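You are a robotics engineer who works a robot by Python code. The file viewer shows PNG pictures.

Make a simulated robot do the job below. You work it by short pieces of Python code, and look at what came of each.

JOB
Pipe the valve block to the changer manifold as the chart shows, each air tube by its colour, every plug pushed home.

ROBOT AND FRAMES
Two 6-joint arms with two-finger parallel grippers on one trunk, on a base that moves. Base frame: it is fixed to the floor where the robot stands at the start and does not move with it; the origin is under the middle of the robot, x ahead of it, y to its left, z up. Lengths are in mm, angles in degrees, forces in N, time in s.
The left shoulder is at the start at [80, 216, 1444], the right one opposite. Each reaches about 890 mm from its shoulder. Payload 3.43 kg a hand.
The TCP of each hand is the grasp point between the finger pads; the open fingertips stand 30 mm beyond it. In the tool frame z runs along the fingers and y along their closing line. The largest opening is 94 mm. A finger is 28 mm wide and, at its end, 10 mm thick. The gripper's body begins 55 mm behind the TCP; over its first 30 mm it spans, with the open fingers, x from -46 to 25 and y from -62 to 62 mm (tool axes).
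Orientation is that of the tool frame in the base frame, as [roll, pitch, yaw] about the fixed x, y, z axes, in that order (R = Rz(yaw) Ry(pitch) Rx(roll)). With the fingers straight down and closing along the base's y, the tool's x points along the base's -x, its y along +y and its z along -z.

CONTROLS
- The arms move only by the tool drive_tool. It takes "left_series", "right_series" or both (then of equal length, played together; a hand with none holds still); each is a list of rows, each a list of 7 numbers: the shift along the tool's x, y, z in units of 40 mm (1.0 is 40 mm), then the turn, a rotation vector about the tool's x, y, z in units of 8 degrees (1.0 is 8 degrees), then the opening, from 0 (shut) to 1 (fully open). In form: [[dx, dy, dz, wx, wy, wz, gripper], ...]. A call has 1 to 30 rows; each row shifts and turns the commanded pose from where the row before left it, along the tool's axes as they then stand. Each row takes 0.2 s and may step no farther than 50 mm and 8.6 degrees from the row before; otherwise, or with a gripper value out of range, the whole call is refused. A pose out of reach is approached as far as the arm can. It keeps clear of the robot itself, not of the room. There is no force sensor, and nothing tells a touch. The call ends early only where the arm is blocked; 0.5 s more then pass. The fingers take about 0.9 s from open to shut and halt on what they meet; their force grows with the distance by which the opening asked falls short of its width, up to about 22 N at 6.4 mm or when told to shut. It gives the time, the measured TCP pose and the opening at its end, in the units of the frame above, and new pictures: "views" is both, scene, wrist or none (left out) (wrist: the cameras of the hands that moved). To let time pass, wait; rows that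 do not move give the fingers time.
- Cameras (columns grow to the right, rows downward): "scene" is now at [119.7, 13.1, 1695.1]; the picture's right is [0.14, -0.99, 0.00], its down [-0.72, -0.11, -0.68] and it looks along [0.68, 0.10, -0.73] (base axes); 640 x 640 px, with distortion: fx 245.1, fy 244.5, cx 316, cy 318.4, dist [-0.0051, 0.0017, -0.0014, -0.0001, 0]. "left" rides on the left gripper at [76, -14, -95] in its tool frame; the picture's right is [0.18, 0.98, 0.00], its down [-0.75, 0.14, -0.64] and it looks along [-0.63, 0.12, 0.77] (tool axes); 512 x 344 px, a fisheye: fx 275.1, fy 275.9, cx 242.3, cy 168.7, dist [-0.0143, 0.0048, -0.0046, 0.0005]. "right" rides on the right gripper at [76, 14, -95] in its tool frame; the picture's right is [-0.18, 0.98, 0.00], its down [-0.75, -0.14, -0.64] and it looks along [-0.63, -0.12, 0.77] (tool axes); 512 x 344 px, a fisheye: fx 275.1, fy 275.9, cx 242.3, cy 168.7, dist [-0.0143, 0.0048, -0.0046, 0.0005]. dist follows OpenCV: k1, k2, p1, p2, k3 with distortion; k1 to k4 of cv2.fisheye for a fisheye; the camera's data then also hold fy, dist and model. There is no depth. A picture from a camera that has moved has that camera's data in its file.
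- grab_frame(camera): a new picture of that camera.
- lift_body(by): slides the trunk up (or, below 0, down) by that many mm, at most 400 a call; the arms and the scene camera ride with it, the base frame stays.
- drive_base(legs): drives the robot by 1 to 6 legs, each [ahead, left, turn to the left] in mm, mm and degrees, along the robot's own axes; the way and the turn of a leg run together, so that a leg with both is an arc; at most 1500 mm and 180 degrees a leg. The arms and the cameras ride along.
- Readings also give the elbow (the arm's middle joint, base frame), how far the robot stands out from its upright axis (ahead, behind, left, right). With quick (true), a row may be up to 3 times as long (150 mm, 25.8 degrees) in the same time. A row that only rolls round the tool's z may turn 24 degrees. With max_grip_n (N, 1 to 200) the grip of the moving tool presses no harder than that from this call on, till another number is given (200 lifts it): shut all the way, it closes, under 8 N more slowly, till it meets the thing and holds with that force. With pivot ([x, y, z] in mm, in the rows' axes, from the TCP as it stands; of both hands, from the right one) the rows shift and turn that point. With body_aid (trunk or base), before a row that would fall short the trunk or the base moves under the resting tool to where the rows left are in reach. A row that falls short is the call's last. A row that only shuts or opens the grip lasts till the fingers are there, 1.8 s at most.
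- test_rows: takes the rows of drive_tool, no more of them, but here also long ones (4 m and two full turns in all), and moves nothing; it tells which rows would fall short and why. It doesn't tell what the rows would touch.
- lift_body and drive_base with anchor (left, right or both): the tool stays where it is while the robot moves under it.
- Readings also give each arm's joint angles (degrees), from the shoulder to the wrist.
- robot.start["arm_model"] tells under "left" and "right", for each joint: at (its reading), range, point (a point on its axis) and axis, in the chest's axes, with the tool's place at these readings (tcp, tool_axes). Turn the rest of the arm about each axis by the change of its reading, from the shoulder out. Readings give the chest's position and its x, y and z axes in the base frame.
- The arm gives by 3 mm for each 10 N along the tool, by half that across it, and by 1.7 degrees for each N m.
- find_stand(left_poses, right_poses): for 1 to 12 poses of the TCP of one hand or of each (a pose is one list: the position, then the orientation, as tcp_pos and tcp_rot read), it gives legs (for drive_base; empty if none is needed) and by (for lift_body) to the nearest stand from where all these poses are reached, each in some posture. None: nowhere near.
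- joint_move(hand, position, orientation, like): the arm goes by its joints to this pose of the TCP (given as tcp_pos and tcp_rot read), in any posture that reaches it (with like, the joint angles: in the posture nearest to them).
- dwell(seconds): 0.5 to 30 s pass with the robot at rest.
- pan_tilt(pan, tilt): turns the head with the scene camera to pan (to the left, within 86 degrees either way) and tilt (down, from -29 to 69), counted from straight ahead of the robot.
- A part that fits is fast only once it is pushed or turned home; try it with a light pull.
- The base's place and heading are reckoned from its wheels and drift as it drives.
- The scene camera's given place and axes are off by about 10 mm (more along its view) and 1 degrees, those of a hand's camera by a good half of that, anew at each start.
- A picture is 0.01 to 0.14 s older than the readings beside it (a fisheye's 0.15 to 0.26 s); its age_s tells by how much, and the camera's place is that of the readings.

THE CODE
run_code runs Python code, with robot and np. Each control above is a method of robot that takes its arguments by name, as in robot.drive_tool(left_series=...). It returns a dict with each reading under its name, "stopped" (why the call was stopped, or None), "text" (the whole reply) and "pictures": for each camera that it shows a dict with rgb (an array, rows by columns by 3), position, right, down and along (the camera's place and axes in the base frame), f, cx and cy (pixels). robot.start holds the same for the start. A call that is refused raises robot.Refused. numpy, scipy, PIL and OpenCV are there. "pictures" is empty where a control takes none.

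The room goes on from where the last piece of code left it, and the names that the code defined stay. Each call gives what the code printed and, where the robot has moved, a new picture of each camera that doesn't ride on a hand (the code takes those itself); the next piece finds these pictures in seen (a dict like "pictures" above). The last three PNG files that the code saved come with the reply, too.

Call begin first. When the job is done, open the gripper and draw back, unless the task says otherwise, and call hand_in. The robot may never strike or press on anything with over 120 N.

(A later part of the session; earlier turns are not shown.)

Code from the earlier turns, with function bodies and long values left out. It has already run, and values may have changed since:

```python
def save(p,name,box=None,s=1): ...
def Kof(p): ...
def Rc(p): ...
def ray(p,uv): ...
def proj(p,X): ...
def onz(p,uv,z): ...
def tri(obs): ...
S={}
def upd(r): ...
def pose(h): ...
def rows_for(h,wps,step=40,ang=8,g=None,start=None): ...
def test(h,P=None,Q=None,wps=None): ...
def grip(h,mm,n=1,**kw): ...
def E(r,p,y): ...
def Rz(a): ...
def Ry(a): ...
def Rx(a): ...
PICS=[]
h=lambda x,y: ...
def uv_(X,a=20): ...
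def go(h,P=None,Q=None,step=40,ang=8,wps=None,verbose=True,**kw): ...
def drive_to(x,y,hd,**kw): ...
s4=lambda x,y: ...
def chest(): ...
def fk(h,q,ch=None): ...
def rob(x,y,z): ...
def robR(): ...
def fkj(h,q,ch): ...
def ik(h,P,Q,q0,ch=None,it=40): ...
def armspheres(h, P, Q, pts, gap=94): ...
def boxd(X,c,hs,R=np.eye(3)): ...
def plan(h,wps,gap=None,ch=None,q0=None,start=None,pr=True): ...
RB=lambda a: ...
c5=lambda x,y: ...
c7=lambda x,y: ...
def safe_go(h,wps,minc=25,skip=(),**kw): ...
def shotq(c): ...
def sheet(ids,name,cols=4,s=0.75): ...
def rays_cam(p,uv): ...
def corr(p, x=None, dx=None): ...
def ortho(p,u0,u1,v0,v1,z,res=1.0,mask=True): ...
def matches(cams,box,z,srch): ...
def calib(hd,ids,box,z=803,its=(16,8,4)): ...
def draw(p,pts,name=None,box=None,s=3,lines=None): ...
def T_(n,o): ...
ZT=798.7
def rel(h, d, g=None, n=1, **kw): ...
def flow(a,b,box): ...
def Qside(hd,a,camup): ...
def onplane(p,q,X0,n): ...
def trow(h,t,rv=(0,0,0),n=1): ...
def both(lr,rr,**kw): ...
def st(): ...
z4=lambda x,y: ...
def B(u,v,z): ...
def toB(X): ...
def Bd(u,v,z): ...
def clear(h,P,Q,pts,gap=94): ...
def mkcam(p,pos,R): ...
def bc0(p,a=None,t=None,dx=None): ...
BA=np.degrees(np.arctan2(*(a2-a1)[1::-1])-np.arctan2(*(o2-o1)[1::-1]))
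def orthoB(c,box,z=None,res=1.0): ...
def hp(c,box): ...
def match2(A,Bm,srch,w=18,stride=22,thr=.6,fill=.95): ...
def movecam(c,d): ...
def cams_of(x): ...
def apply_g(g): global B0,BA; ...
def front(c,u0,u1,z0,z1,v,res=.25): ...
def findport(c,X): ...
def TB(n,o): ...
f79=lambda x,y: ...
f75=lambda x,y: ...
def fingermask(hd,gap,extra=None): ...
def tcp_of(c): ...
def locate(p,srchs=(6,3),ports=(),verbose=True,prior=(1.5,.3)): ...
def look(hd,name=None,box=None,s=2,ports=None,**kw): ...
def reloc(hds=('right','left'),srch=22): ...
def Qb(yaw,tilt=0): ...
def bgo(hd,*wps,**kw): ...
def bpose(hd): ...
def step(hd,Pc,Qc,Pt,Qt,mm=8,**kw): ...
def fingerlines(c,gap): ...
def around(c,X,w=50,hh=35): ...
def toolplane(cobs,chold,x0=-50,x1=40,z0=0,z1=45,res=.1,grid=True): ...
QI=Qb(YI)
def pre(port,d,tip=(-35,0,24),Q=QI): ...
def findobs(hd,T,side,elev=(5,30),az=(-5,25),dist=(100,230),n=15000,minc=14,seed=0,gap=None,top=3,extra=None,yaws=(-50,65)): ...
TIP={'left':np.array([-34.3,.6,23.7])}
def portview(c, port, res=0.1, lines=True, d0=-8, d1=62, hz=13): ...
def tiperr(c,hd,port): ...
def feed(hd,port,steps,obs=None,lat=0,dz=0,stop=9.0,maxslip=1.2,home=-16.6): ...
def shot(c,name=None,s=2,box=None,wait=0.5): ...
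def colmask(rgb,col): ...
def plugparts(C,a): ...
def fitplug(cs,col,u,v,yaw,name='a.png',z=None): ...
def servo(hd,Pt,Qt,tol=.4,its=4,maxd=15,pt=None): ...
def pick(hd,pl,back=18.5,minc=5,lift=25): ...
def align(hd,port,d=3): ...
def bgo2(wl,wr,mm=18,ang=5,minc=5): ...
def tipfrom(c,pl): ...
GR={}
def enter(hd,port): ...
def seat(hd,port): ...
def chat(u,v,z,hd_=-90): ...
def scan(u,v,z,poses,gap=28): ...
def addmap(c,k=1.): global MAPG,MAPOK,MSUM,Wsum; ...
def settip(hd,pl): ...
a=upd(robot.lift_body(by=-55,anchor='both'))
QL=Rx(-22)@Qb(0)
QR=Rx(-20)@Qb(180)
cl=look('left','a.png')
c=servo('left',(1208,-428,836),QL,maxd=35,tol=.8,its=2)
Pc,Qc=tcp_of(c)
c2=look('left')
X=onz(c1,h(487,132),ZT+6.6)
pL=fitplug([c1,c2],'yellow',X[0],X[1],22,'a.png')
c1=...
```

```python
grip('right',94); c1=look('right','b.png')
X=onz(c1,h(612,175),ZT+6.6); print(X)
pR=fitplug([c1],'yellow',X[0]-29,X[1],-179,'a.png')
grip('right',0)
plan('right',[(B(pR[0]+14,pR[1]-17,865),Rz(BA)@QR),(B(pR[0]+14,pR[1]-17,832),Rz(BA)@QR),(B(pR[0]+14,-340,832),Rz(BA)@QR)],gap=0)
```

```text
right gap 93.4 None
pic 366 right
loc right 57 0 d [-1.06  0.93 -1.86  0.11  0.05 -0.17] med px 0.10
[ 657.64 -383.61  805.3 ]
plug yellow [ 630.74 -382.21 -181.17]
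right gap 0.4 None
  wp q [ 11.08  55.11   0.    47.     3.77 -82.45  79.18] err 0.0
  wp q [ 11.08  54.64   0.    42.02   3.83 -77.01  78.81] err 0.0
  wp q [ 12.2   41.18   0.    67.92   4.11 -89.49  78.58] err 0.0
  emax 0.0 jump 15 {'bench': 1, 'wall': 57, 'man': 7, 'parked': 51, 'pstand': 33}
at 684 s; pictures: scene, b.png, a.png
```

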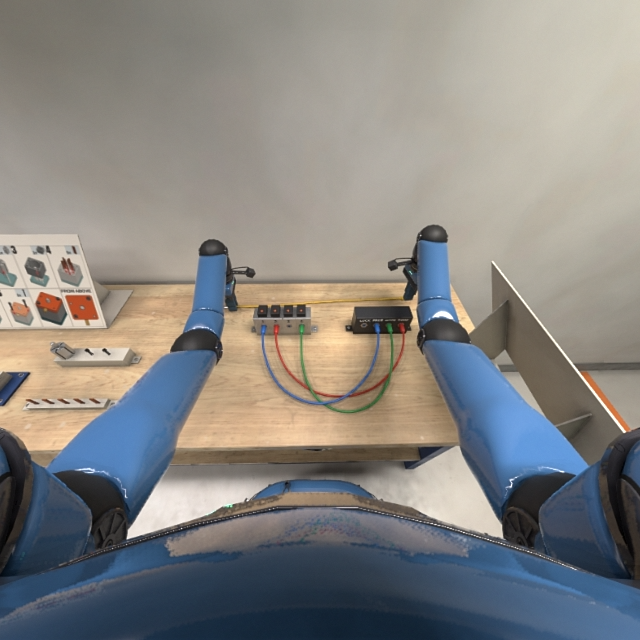

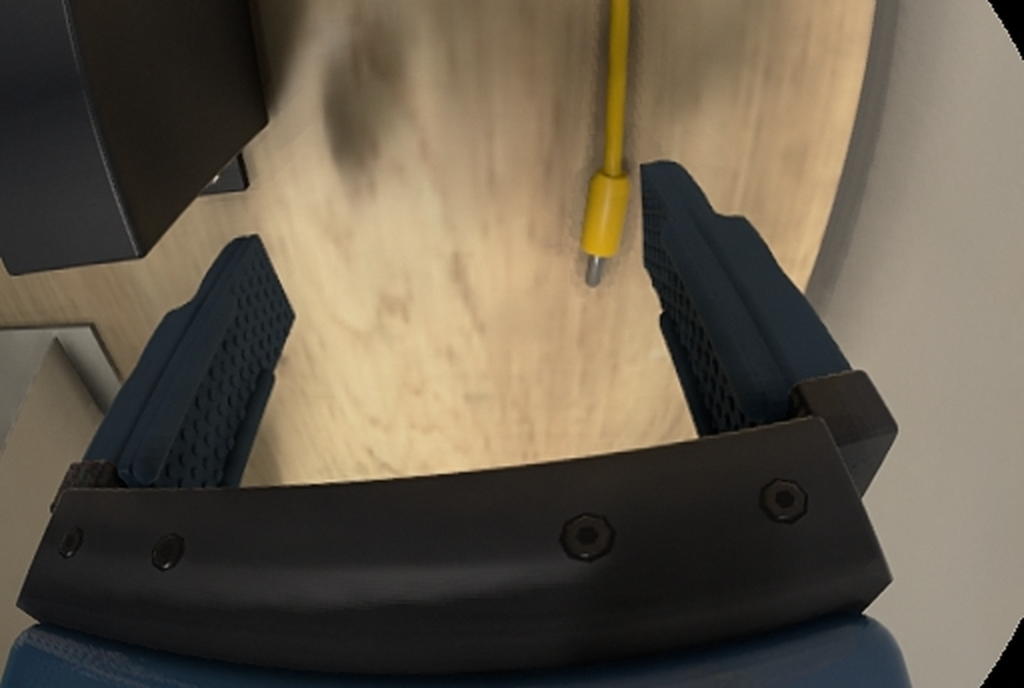

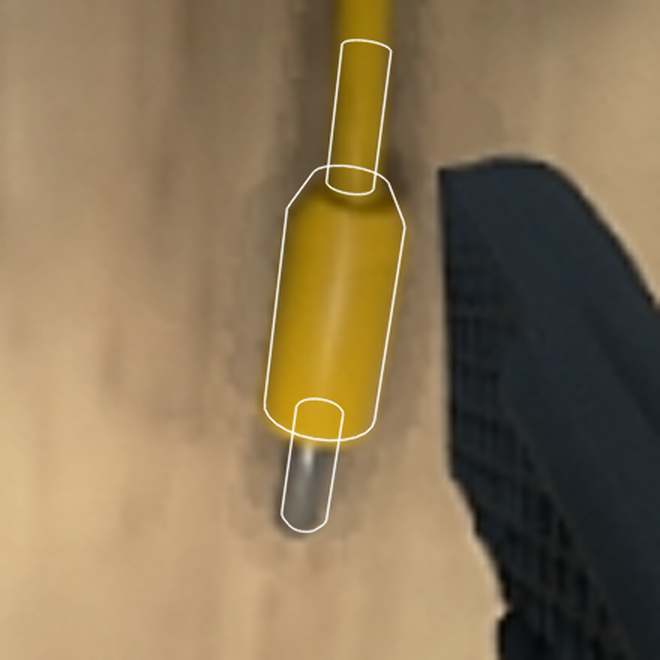

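```python
addmap(c1)
ok=bgo('right',((641,-399,862),QR),minc=10)
c=servo('right',(641,-399,836),QR,maxd=35,tol=1.2,its=2)
Pc,Qc=tcp_of(c)
if ok and np.linalg.norm(Pc-[641,-399,836])<3:
    step('right',Pc,Qc,(641,-399,832),Qc); step('right',(641,-399,832),Qc,(640,-343,832.3),Qc,mm=5)
    bgo('right',((640,-347,860),QR),((660,-332,875),Qb(-165)),minc=-2); grip('right',60); c1=look('right'); addmap(c1)
    bgo('right',((652,-335,868),Qb(170)),minc=10); c2=look('right','b.png'); addmap(c2)
    pR=fitplug([c1,c2],'yellow',634,-331,167,'a.png')
```

```text
right [ 766.2 -118.6  863. ] [160.1  -0.3  22.5] 0.4 J [ 11.5  55.1   0.   46.7   4.3 -82.3  78.4]
  servo n 31 e [  0.87  -2.3  -26.2 ] er [-0.05  0.1  -0.3 ]
  servo n 10 e [0.33 2.08 1.46] er [-0.29  0.22 -0.36]
  servo gave up
right [759.8 -48.5 873.6] [-179.8    0.3   37. ] 0.4 J [   9.5   56.     0.    49.1   -0.4 -105.2   65.6]
right gap 60.4 None
loc right 54 0 d [-2.5   0.28 -1.08  0.2   0.28 -0.19] med px 0.09
right [751.7 -57.1 867.5] [179.8  -0.3  11.8] 60.4 J [  10.4   57.     0.    45.9    0.2 -102.7   90. ]
pic 370 right
loc right 57 0 d [-1.41  1.82 -2.29  0.24  0.29 -0.21] med px 0.06
plug yellow [ 568.  -287.5  195. ]
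at 695 s; pictures: scene, b.png, a.png
```

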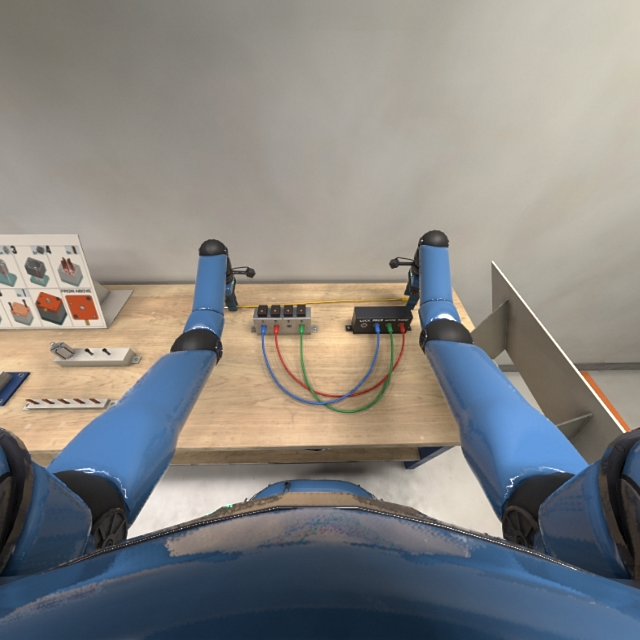

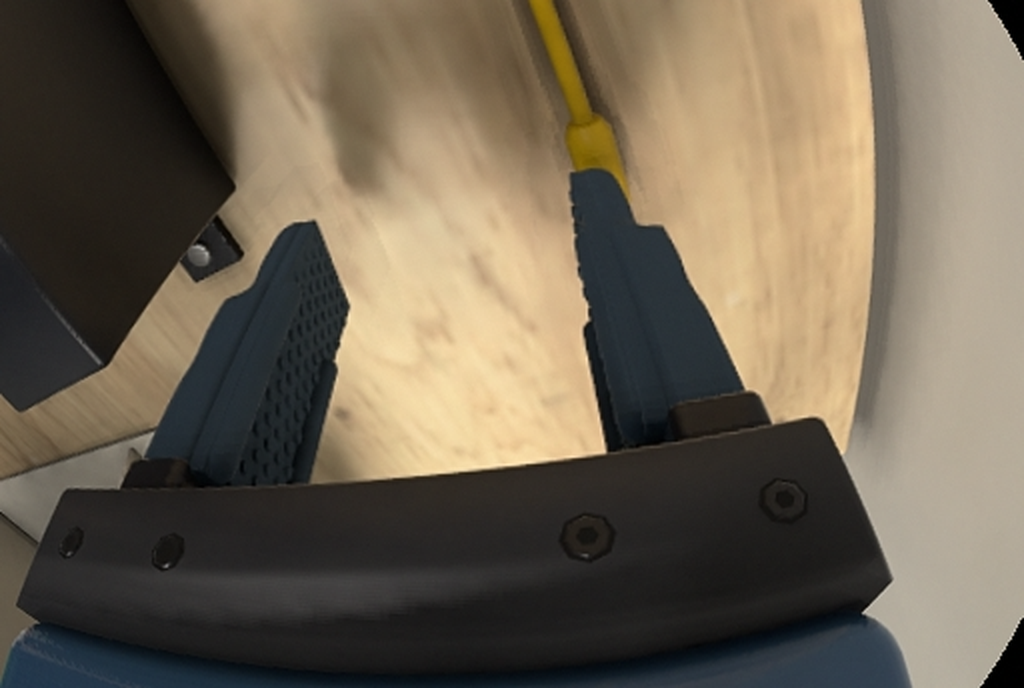

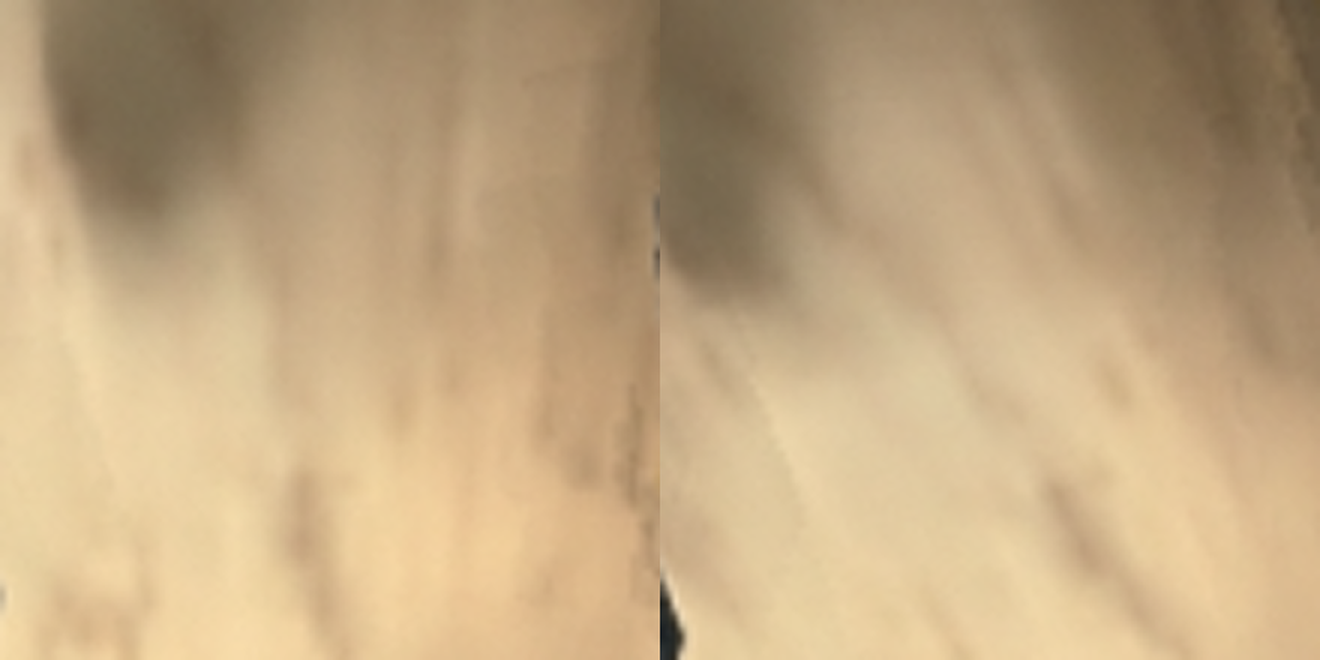

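```python
X=onz(c2,h(585,120),ZT+6.6); print(X, Pc, np.linalg.norm(Pc-[641,-399,836]), len(PICS))
grip('right',94); c3=look('right')
pR=fitplug([c3],'yellow',X[0]-29,X[1],-179,'a.png')
draw(c,[],'b.png',box=(120,20,360,220),s=4,lines=fingerlines(c,0))
save(PICS[369],'c.png',s=2)
```

```text
[ 658.33 -378.39  805.3 ] [ 640.67 -401.08  834.54] 2.565967017654365 371
right gap 94.0 None
loc right 73 0 d [-1.33  1.71 -2.53  0.29  0.34 -0.23] med px 0.13
plug yellow [ 630.3  -378.22 -179.17]
at 697 s; pictures: scene, a.png, b.png, c.png
```

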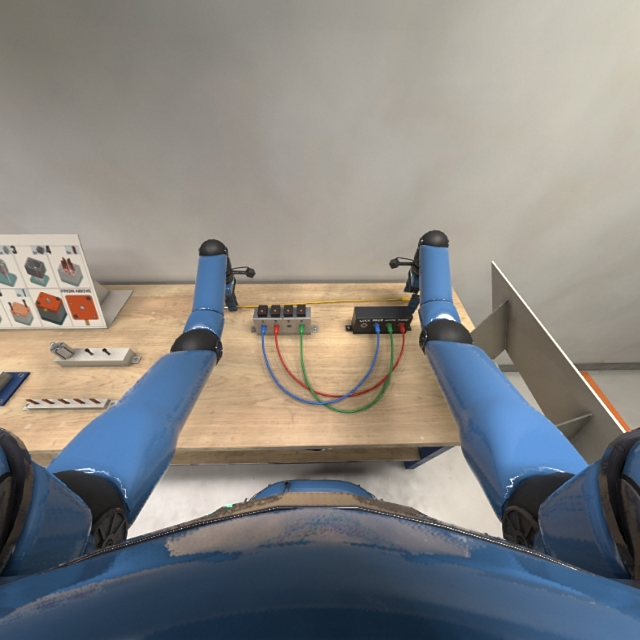

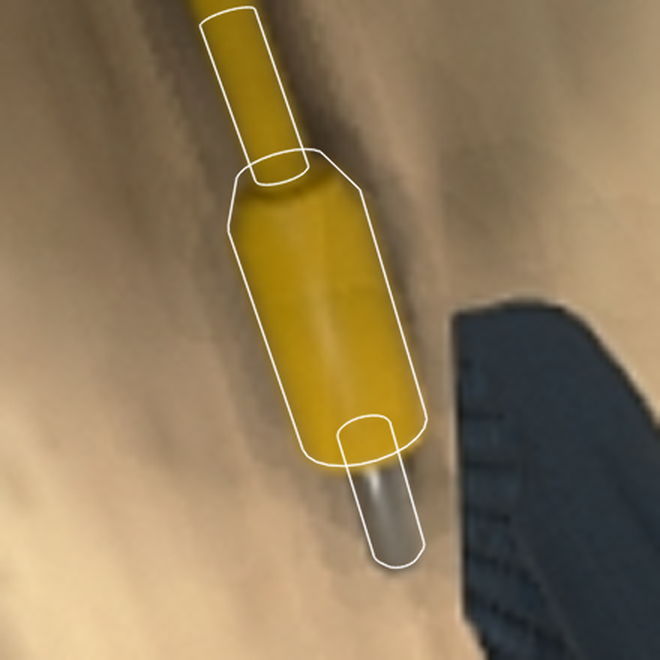

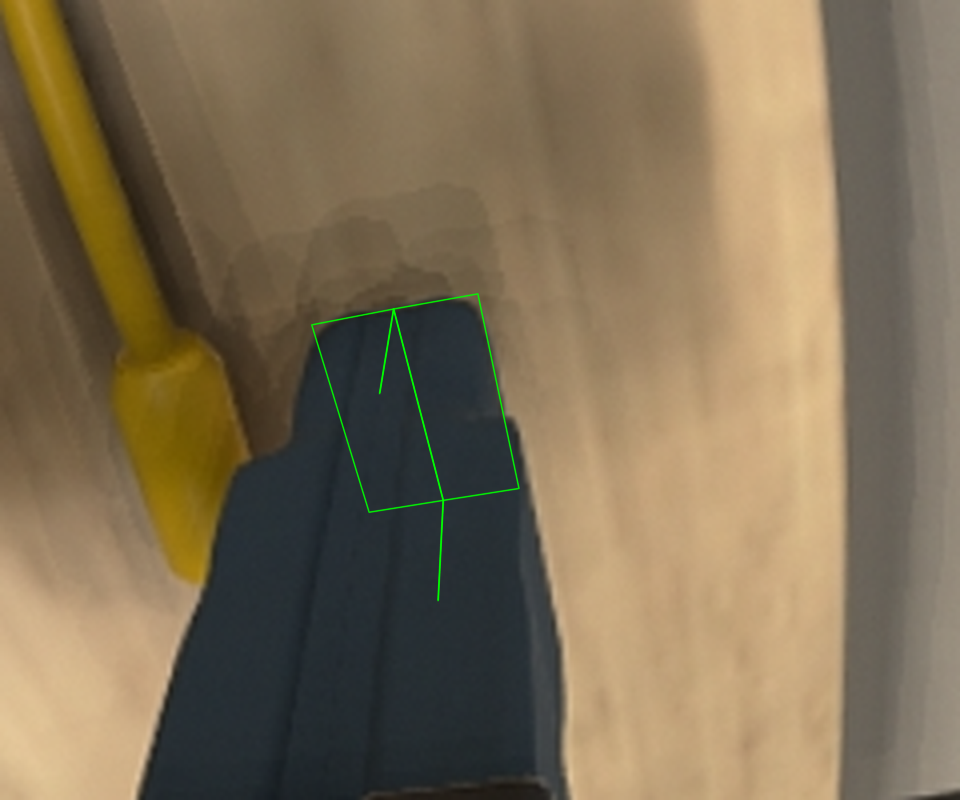

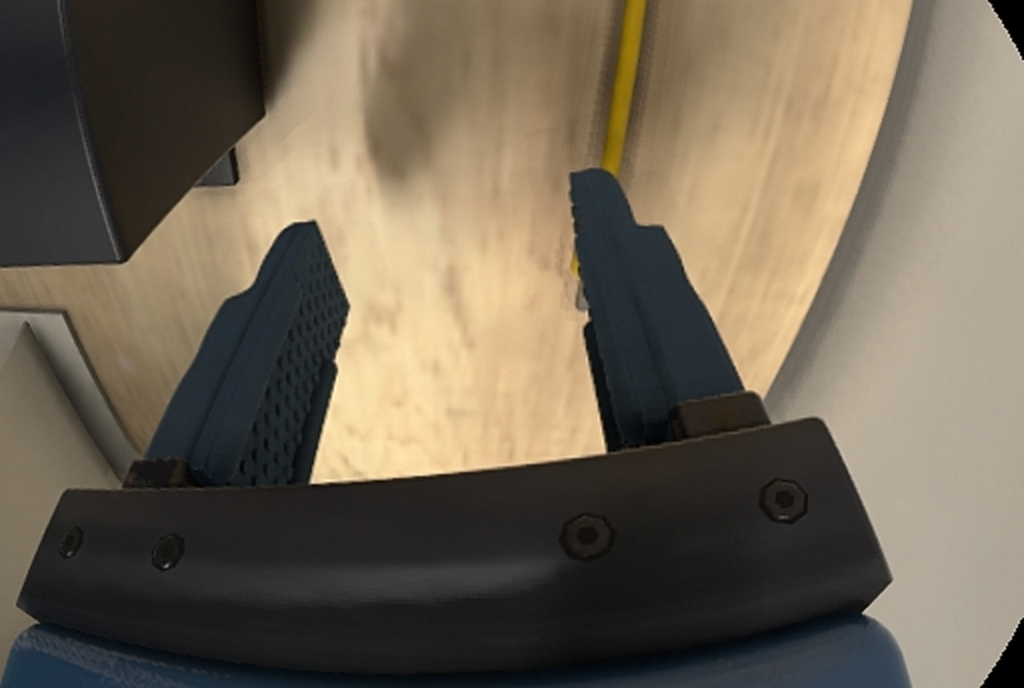

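```python
a=upd(robot.lift_body(by=-25,anchor='both')); print(a['stopped'],toB(chest()[0]))
grip('right',24)
Qp=Rx(-10)@Qb(pR[2]); Pp=np.array([pR[0]+17,pR[1]+4.7,832.6])
ok=bgo('right',(Pp+[0,0,22],Qp),minc=10)
c=servo('right',Pp+[0,0,20],Qp,tol=1.2,its=1)
c=servo('right',Pp,Qp,maxd=30,tol=.8,its=2)
draw(c,[],'a.png',box=(140,40,340,200),s=4,lines=fingerlines(c,24)); print(S['right_joint angles'])
```

```text
None [ 980.62  375.74 1179.7 ]
right gap 24.0 None
right [762.8 -93.9 855.3] [170.1   0.1  23.2] 24.0 J [ 10.6  58.3   0.   45.1   1.7 -93.7  78.8]
  servo n 30 e [ 1.17 -0.68 -1.83] er [-0.2  -0.33  0.1 ]
  servo n 31 e [ 0.08 -1.11 -0.21] er [-0.14 -0.4   0.14]
  servo n 29 e [  0.07  -1.04 -20.19] er [-0.17 -0.38  0.11]
  servo n 23 e [0.42 0.45 0.16] er [-0.22 -0.19  0.15]
[10.5, 57.9, 0.0, 42.0, 1.7, -90.1, 78.9]
at 703 s; pictures: scene, a.png
```

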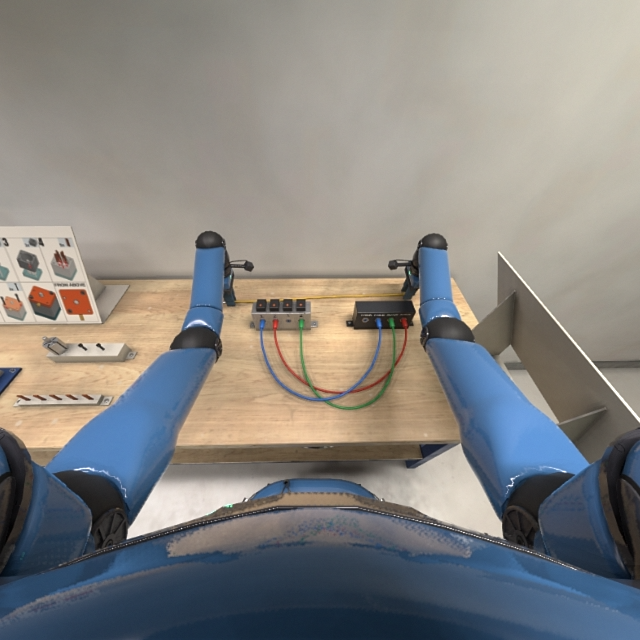

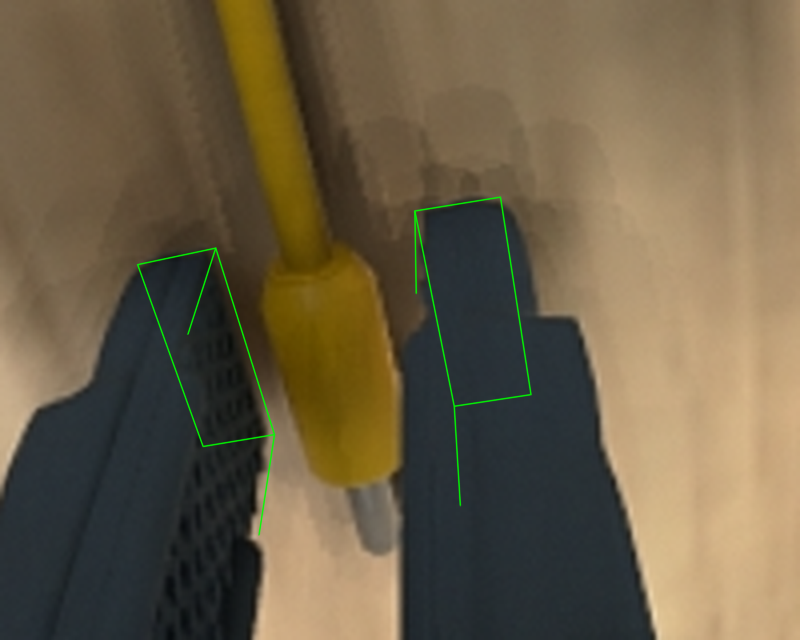

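```python
grip('right',0)
P_,Q_=tcp_of(c)
if S['right_finger_gap']>10:
    step('right',P_,Q_,P_+[0,2,4],Q_); step('right',P_+[0,2,4],Q_,P_+[0,42,4],Rz(-4)@Q_); step('right',P_+[0,42,4],Rz(-4)@Q_,P_+[0,42,0],Rz(-4)@Q_)
    print(S['right_finger_gap'])
grip('right',26)
bgo('right',(P_+[0,45,22],Q_),((660,-335,868),Qb(-168)),minc=-2); grip('right',60); c1=look('right')
bgo('right',((650,-338,862),Qb(176)),minc=10); c2=look('right','b.png')
pR=fitplug([c1,c2],'yellow',631,-336,176,'a.png')
```

```text
right gap 12.7 None
12.7
right gap 25.3 None
right [759.2 -51.9 867.1] [-179.6   -0.2   33.9] 25.7 J [   9.6   57.5    0.    49.3   -0.1 -107.3   68.7]
right gap 59.8 None
loc right 43 0 d [-0.74  1.1  -0.83  0.15  0.2  -0.12] med px 0.09
right [752.2 -58.5 863.2] [179.5  -0.1  18. ] 59.8 J [  10.5   58.1    0.    47.4    0.1 -105.1   83.8]
pic 377 right
loc right 41 0 d [-1.3   1.51 -0.79 -0.02  0.05 -0.15] med px 0.08
plug yellow [ 630.86 -332.14  173.29]
at 711 s; pictures: scene, b.png, a.png
```

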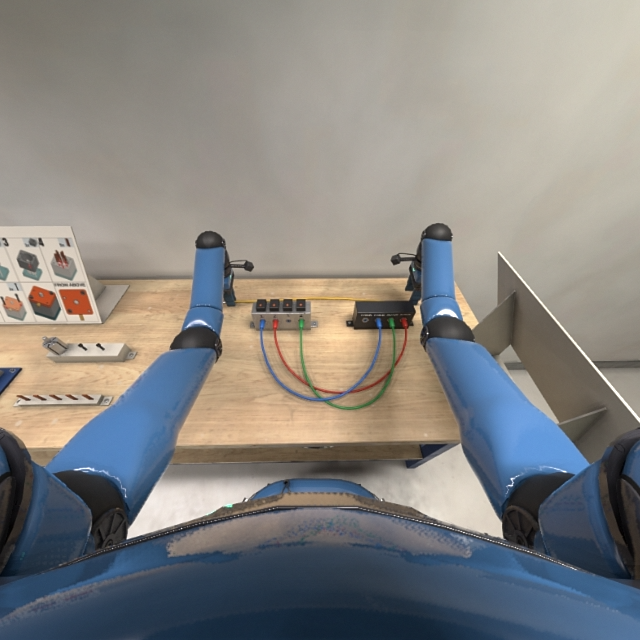

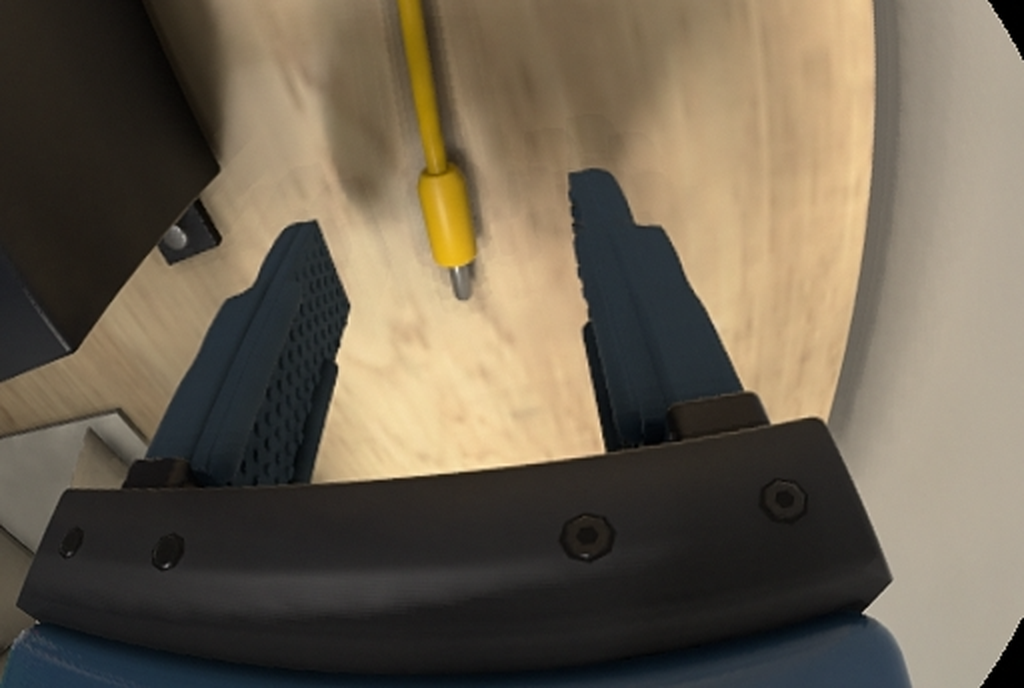

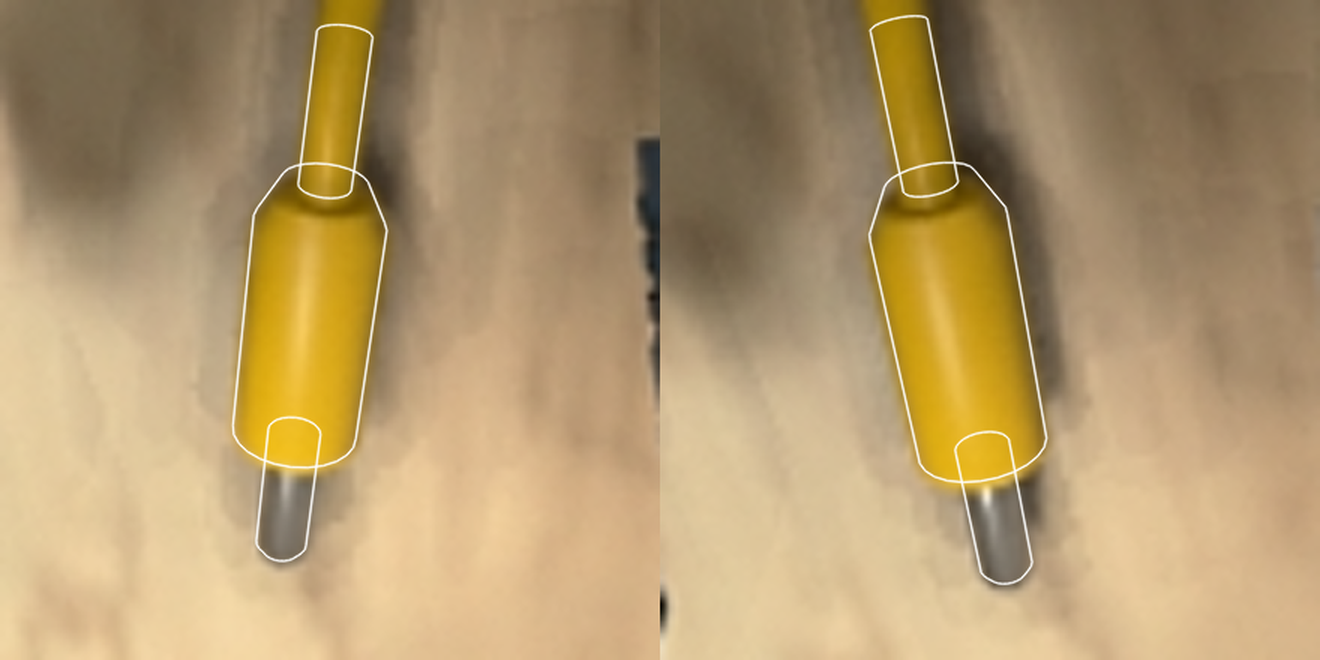

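```python
pR[:2]+=Rz(pR[2])[:2,0]*.4
GR['right']=pick('right',pR,lift=0)
if GR['right'] is not None:
    print(tipfrom(GR['right'],pR))
    Pl,Ql=bpose('left');Pr,Qr=bpose('right'); print(Pl,Pr,np.linalg.norm(Pl-Pr))
    ok=bgo2([(Pl+[-3,0,14],Ql),(Pl+[14,0,18],Qb(0))],[(Pr+[0,0,22],Qr),(Pr+[22,0,27],Qb(180))])
    if ok:
        a=upd(robot.lift_body(by=170)); print(a['stopped'],toB(chest()[0]))
        a=upd(robot.lift_body(by=70,anchor='both')); print(a['stopped'],toB(chest()[0])); st()
    s=shot('scene','a.png',s=4,box=(170,230,470,450))
```

```text
right gap 27.7 None
right [749.6 -57.  850.6] [-179.7    0.    15.7] 27.7 J [  10.6   57.4    0.    46.5    0.  -104.    86. ]
  servo n 40 e [ 1.   -0.02  0.7 ] er [-0.26 -0.06 -0.02]
  servo n 40 e [  1.03   0.06 -18.74] er [-0.17 -0.13  0.  ]
  servo n 35 e [ 0.84 -0.49 -0.7 ] er [-0.19 -0.12 -0.03]
  servo n 34 e [ 1.01 -0.16 -0.18] er [-0.22 -0.1  -0.1 ]
  servo n 35 e [-0.24 -0.52 -0.02] er [-0.21 -0.18 -0.02]
right gap 12.6 None
gripped at [0.06 0.11 0.39]
[-34.48   0.19  24.79]
[1279.18 -324.94  839.3 ] [ 650.14 -335.1   831.4 ] 629.1791000978974
None [ 980.9   376.16 1346.6 ]
None [ 981.63  376.08 1415.2 ]
left [1290.89 -324.31 1027.  ] [-179.8    -0.2  -179.97] 12.8 [  9.  52.   0.  46.   0. -98.  81.]
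right [ 673.72 -334.99 1027.1 ] [180.     0.1   -0.27] 12.6 [  8.  55.   0.  41.  -0. -96.  82.]
pic 384 scene
at 724 s; pictures: scene, a.png
```

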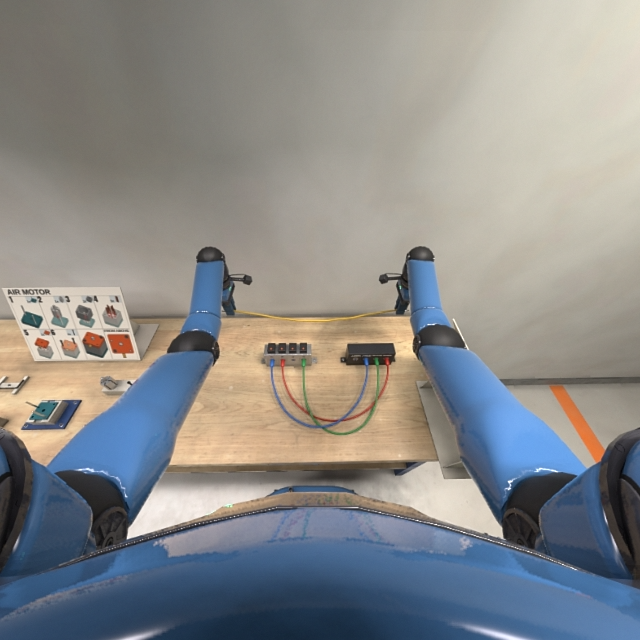

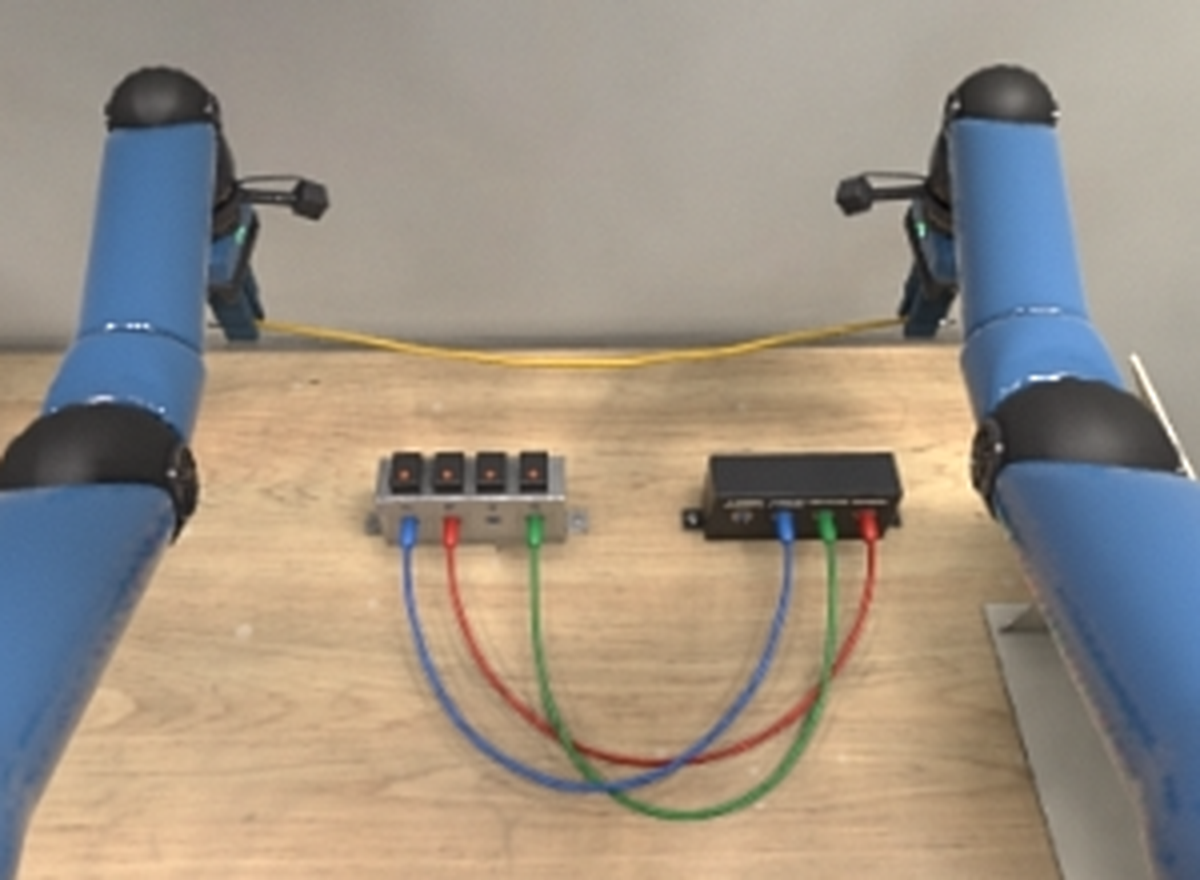

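```python
a=upd(robot.lift_body(by=25))
ok=bgo2([((1322,-215,1025),Qb(-3)),((1285,-150,990),Qb(-30)),((1170,-130,945),Qb(-62)),(pre('V3',18)+[0,0,40],QI),(pre('V3',15),QI)],
        [((705,-215,1025),Qb(-177)),((732,-150,990),Qb(-150)),((790,-135,945),Qb(-118)),(pre('LOCK',18)+[0,0,40],QI),(pre('LOCK',15),QI)],minc=8)
cl=look('left','a.png');cr=look('right','b.png')
s=shot('scene','c.png',s=4,box=(150,290,450,490))
print(tipfrom(GR['left'],pL),tipfrom(GR['right'],pR))
```

```text
pic 385 left
loc left 167 0 d [ 0.37 -0.5  -1.26 -0.14  0.06  0.15] med px 0.07
pic 386 right
loc right 86 0 d [-1.24  1.24 -0.85 -0.    0.04 -0.03] med px 0.12
pic 387 scene
[-34.28  -0.34  24.17] [-34.48   0.19  24.79]
at 734 s; pictures: scene, a.png, b.png, c.png
```

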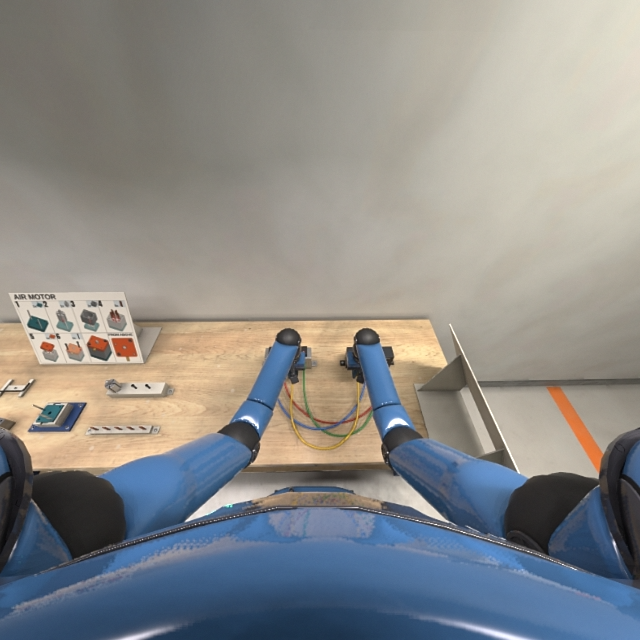

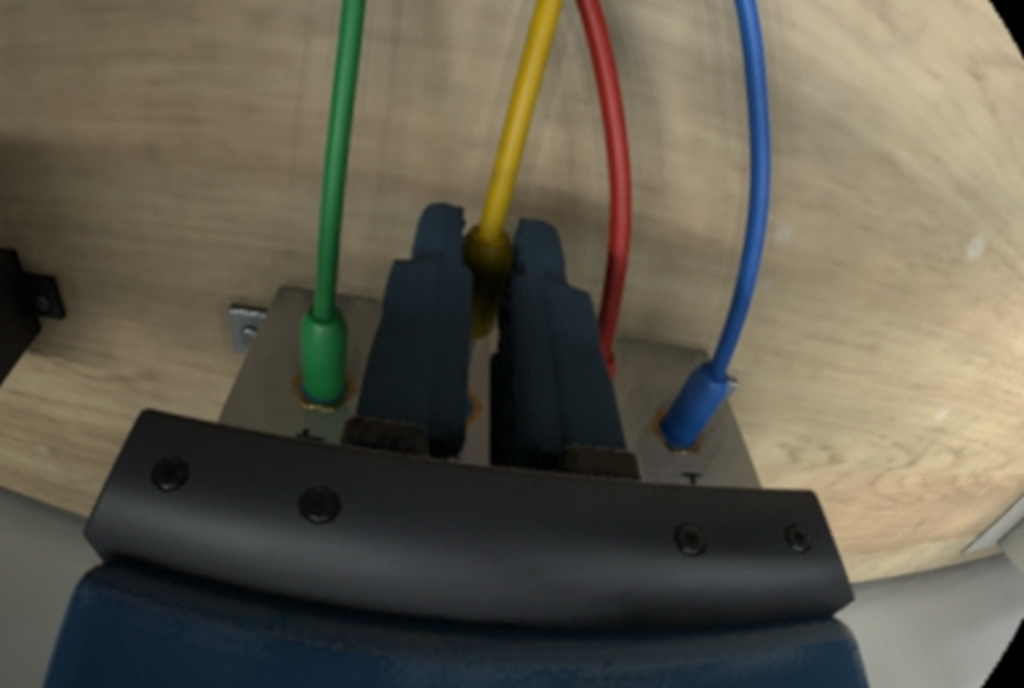

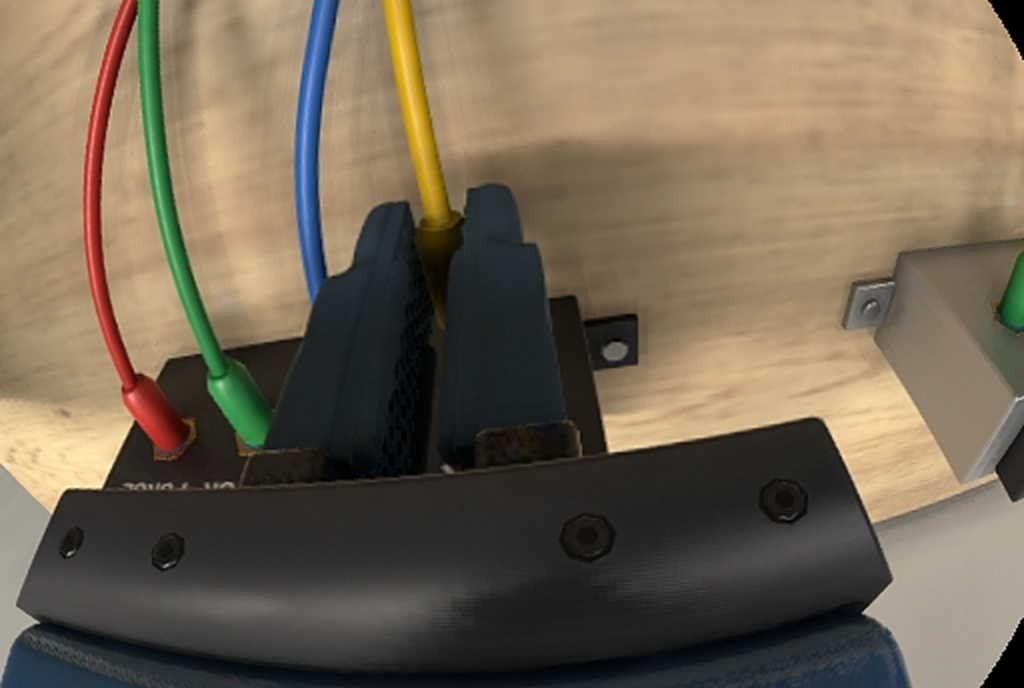

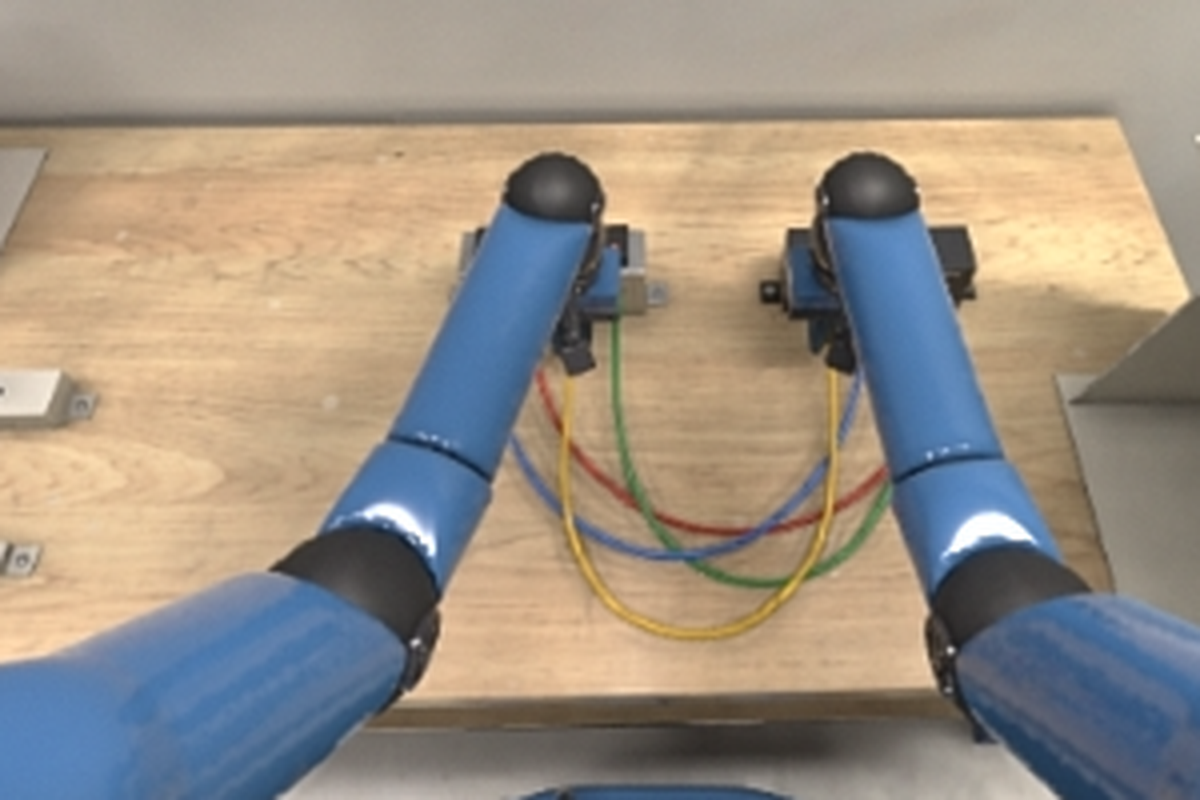

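```python
settip('left',pL);settip('right',pR)
TIP['left']+=[-.3,0,-.25]; TIP['right']+=[0,0,-.9]
e=enter('left','V3'); okL=e is not None and e[0]<-3 and seat('left','V3')
if okL:
    e=enter('right','LOCK'); okR=e is not None and e[0]<-3 and seat('right','LOCK')
cl=look('left','a.png');cr=look('right','b.png')
```

```text
TIP left [-34.28   0.2   23.17]
TIP right [-34.48   0.    24.29]
  servo n 168 e [ -0.25 -13.34   0.1 ] er [-0.04  0.15 -0.03]
  servo n 143 e [-0.52 -0.33 -0.  ] er [-0.02  0.15 -0.04]
tip d,lat,z [3.32 0.53 0.  ]
cmd 2.1177956395519484 tip [ 0.49  0.31 -0.28] lag -0.61 rot [ 0.02 -0.14  0.02] slip px [ 0.01 -0.03  1.  ] None
cmd 3 tip [-2.53  0.06 -0.01] lag -0.04 rot [ 0.06 -0.14  0.02] slip px [-0.02 -0.18  0.99] None
cmd 5.5 tip [-4.33 -0.07  0.15] lag 0.66 rot [ 0.04 -0.17  0.04] slip px [ 0.05 -0.26  0.99] None
cmd 3 tip [-5.72 -0.11  0.08] lag 1.64 slip [ 0.08 -0.35  0.99] None
cmd 6 tip [-9.51 -0.15  0.16] lag 0.86 slip [-0.05 -0.4   0.98] None
cmd 8 tip [-10.14  -0.22   0.14] lag 2.22 slip [ 0.02 -0.47  0.98] None
cmd 10 tip [-10.8   -0.13   0.15] lag 3.56 slip [-0.03 -0.36  0.97] None
cmd 12 tip [-11.72  -0.14   0.08] lag 4.65 slip [ 0.02 -0.41  0.97] None
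cmd 14 tip [-12.26  -0.17   0.11] lag 6.10 slip [ 0.04 -0.43  0.97] None
cmd 16 tip [-16.2   -0.05   0.21] lag 4.16 slip [ 0.01 -0.43  0.97] None
cmd 18 tip [-16.27  -0.14   0.15] lag 6.10 slip [ 0.02 -0.48  0.97] None
cmd -6.095702301171791 tip [-16.28  -0.08   0.14] lag -6.12 rot [ 0.18 -0.2   0.02] slip px [-0.06 -0.44  0.97] None
cmd -9.09570230117179 tip [-16.32  -0.12   0.18] lag -9.15 rot [-0.11 -0.15  0.06] slip px [-0.04 -0.45  0.98] None
cmd -6.095702301171791 tip [-16.23  -0.01   0.2 ] lag -6.07 rot [-0.06 -0.15  0.04] slip px [-0.1  -0.43  0.98] None
HOME V3 [-16.23  -0.01   0.2 ]
  servo n 84 e [  3.13 -14.76  -0.22] er [ 0.07 -0.26  0.1 ]
  servo n 55 e [-0.32 -0.01 -0.27] er [ 0.07 -0.29  0.1 ]
tip d,lat,z [3.   0.32 0.27]
cmd 1.8010331547073288 tip [ 0.82  0.21 -0.38] lag -0.39 rot [-0.1   0.25 -0.09] slip px [-0.19  0.05  1.  ] None
cmd 3 tip [-1.74  0.13  0.24] lag 0.33 rot [-0.11  0.27 -0.12] slip px [-0.12  0.01  1.  ] None
cmd 5.5 tip [-3.66 -0.11  0.52] lag 0.91 rot [-0.15  0.3  -0.19] slip px [-0.09  0.    1.  ] None
cmd 3 tip [-5.06 -0.16  0.57] lag 1.65 slip [-0.1   0.01  0.99] None
cmd 6 tip [-9.02 -0.06  0.65] lag 0.69 slip [-0.03 -0.03  0.99] None
cmd 8 tip [-9.96 -0.1   0.67] lag 1.75 slip [-0.05  0.    0.99] None
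cmd 10 tip [-10.6   -0.12   0.55] lag 3.11 slip [ 0.05 -0.04  0.99] None
cmd 12 tip [-11.28  -0.13   0.58] lag 4.43 slip [0.03 0.02 0.99] None
cmd 14 tip [-11.94  -0.26   0.2 ] lag 5.77 slip [ 0.09 -0.06  0.98] None
cmd 16 tip [-15.31  -0.21   0.74] lag 4.40 slip [ 0.03 -0.05  0.98] None
cmd 18 tip [-15.9   -0.39   0.35] lag 5.81 slip [ 0.19 -0.14  0.98] None
cmd 20 tip [-15.52  -0.21   1.06] lag 8.19 slip [ 0.34 -0.2   0.97] None
cmd -8.188405598639983 tip [-15.49  -0.31   0.5 ] lag -7.92 rot [-0.    0.33 -0.13] slip px [ 0.02 -0.08  0.99] None
cmd -11.188405598639983 tip [-15.54  -0.26   0.84] lag -10.97 rot [-0.29  0.43 -0.12] slip px [ 0.07 -0.13  0.99] None
cmd -8.188405598639983 tip [-15.46  -0.33   0.57] lag -7.89 rot [-0.06  0.34 -0.14] slip px [ 0.12 -0.17  0.98] None
HOME LOCK [-15.46  -0.33   0.57]
pic 429 left
loc left 107 0 d [-0.05 -0.32 -0.08 -0.04 -0.06 -0.  ] med px 0.07
pic 430 right
loc right 29 0 d [-0.91  2.95 -0.54  0.14  0.01 -0.2 ] med px 0.10
at 775 s; pictures: scene, a.png, b.png
```

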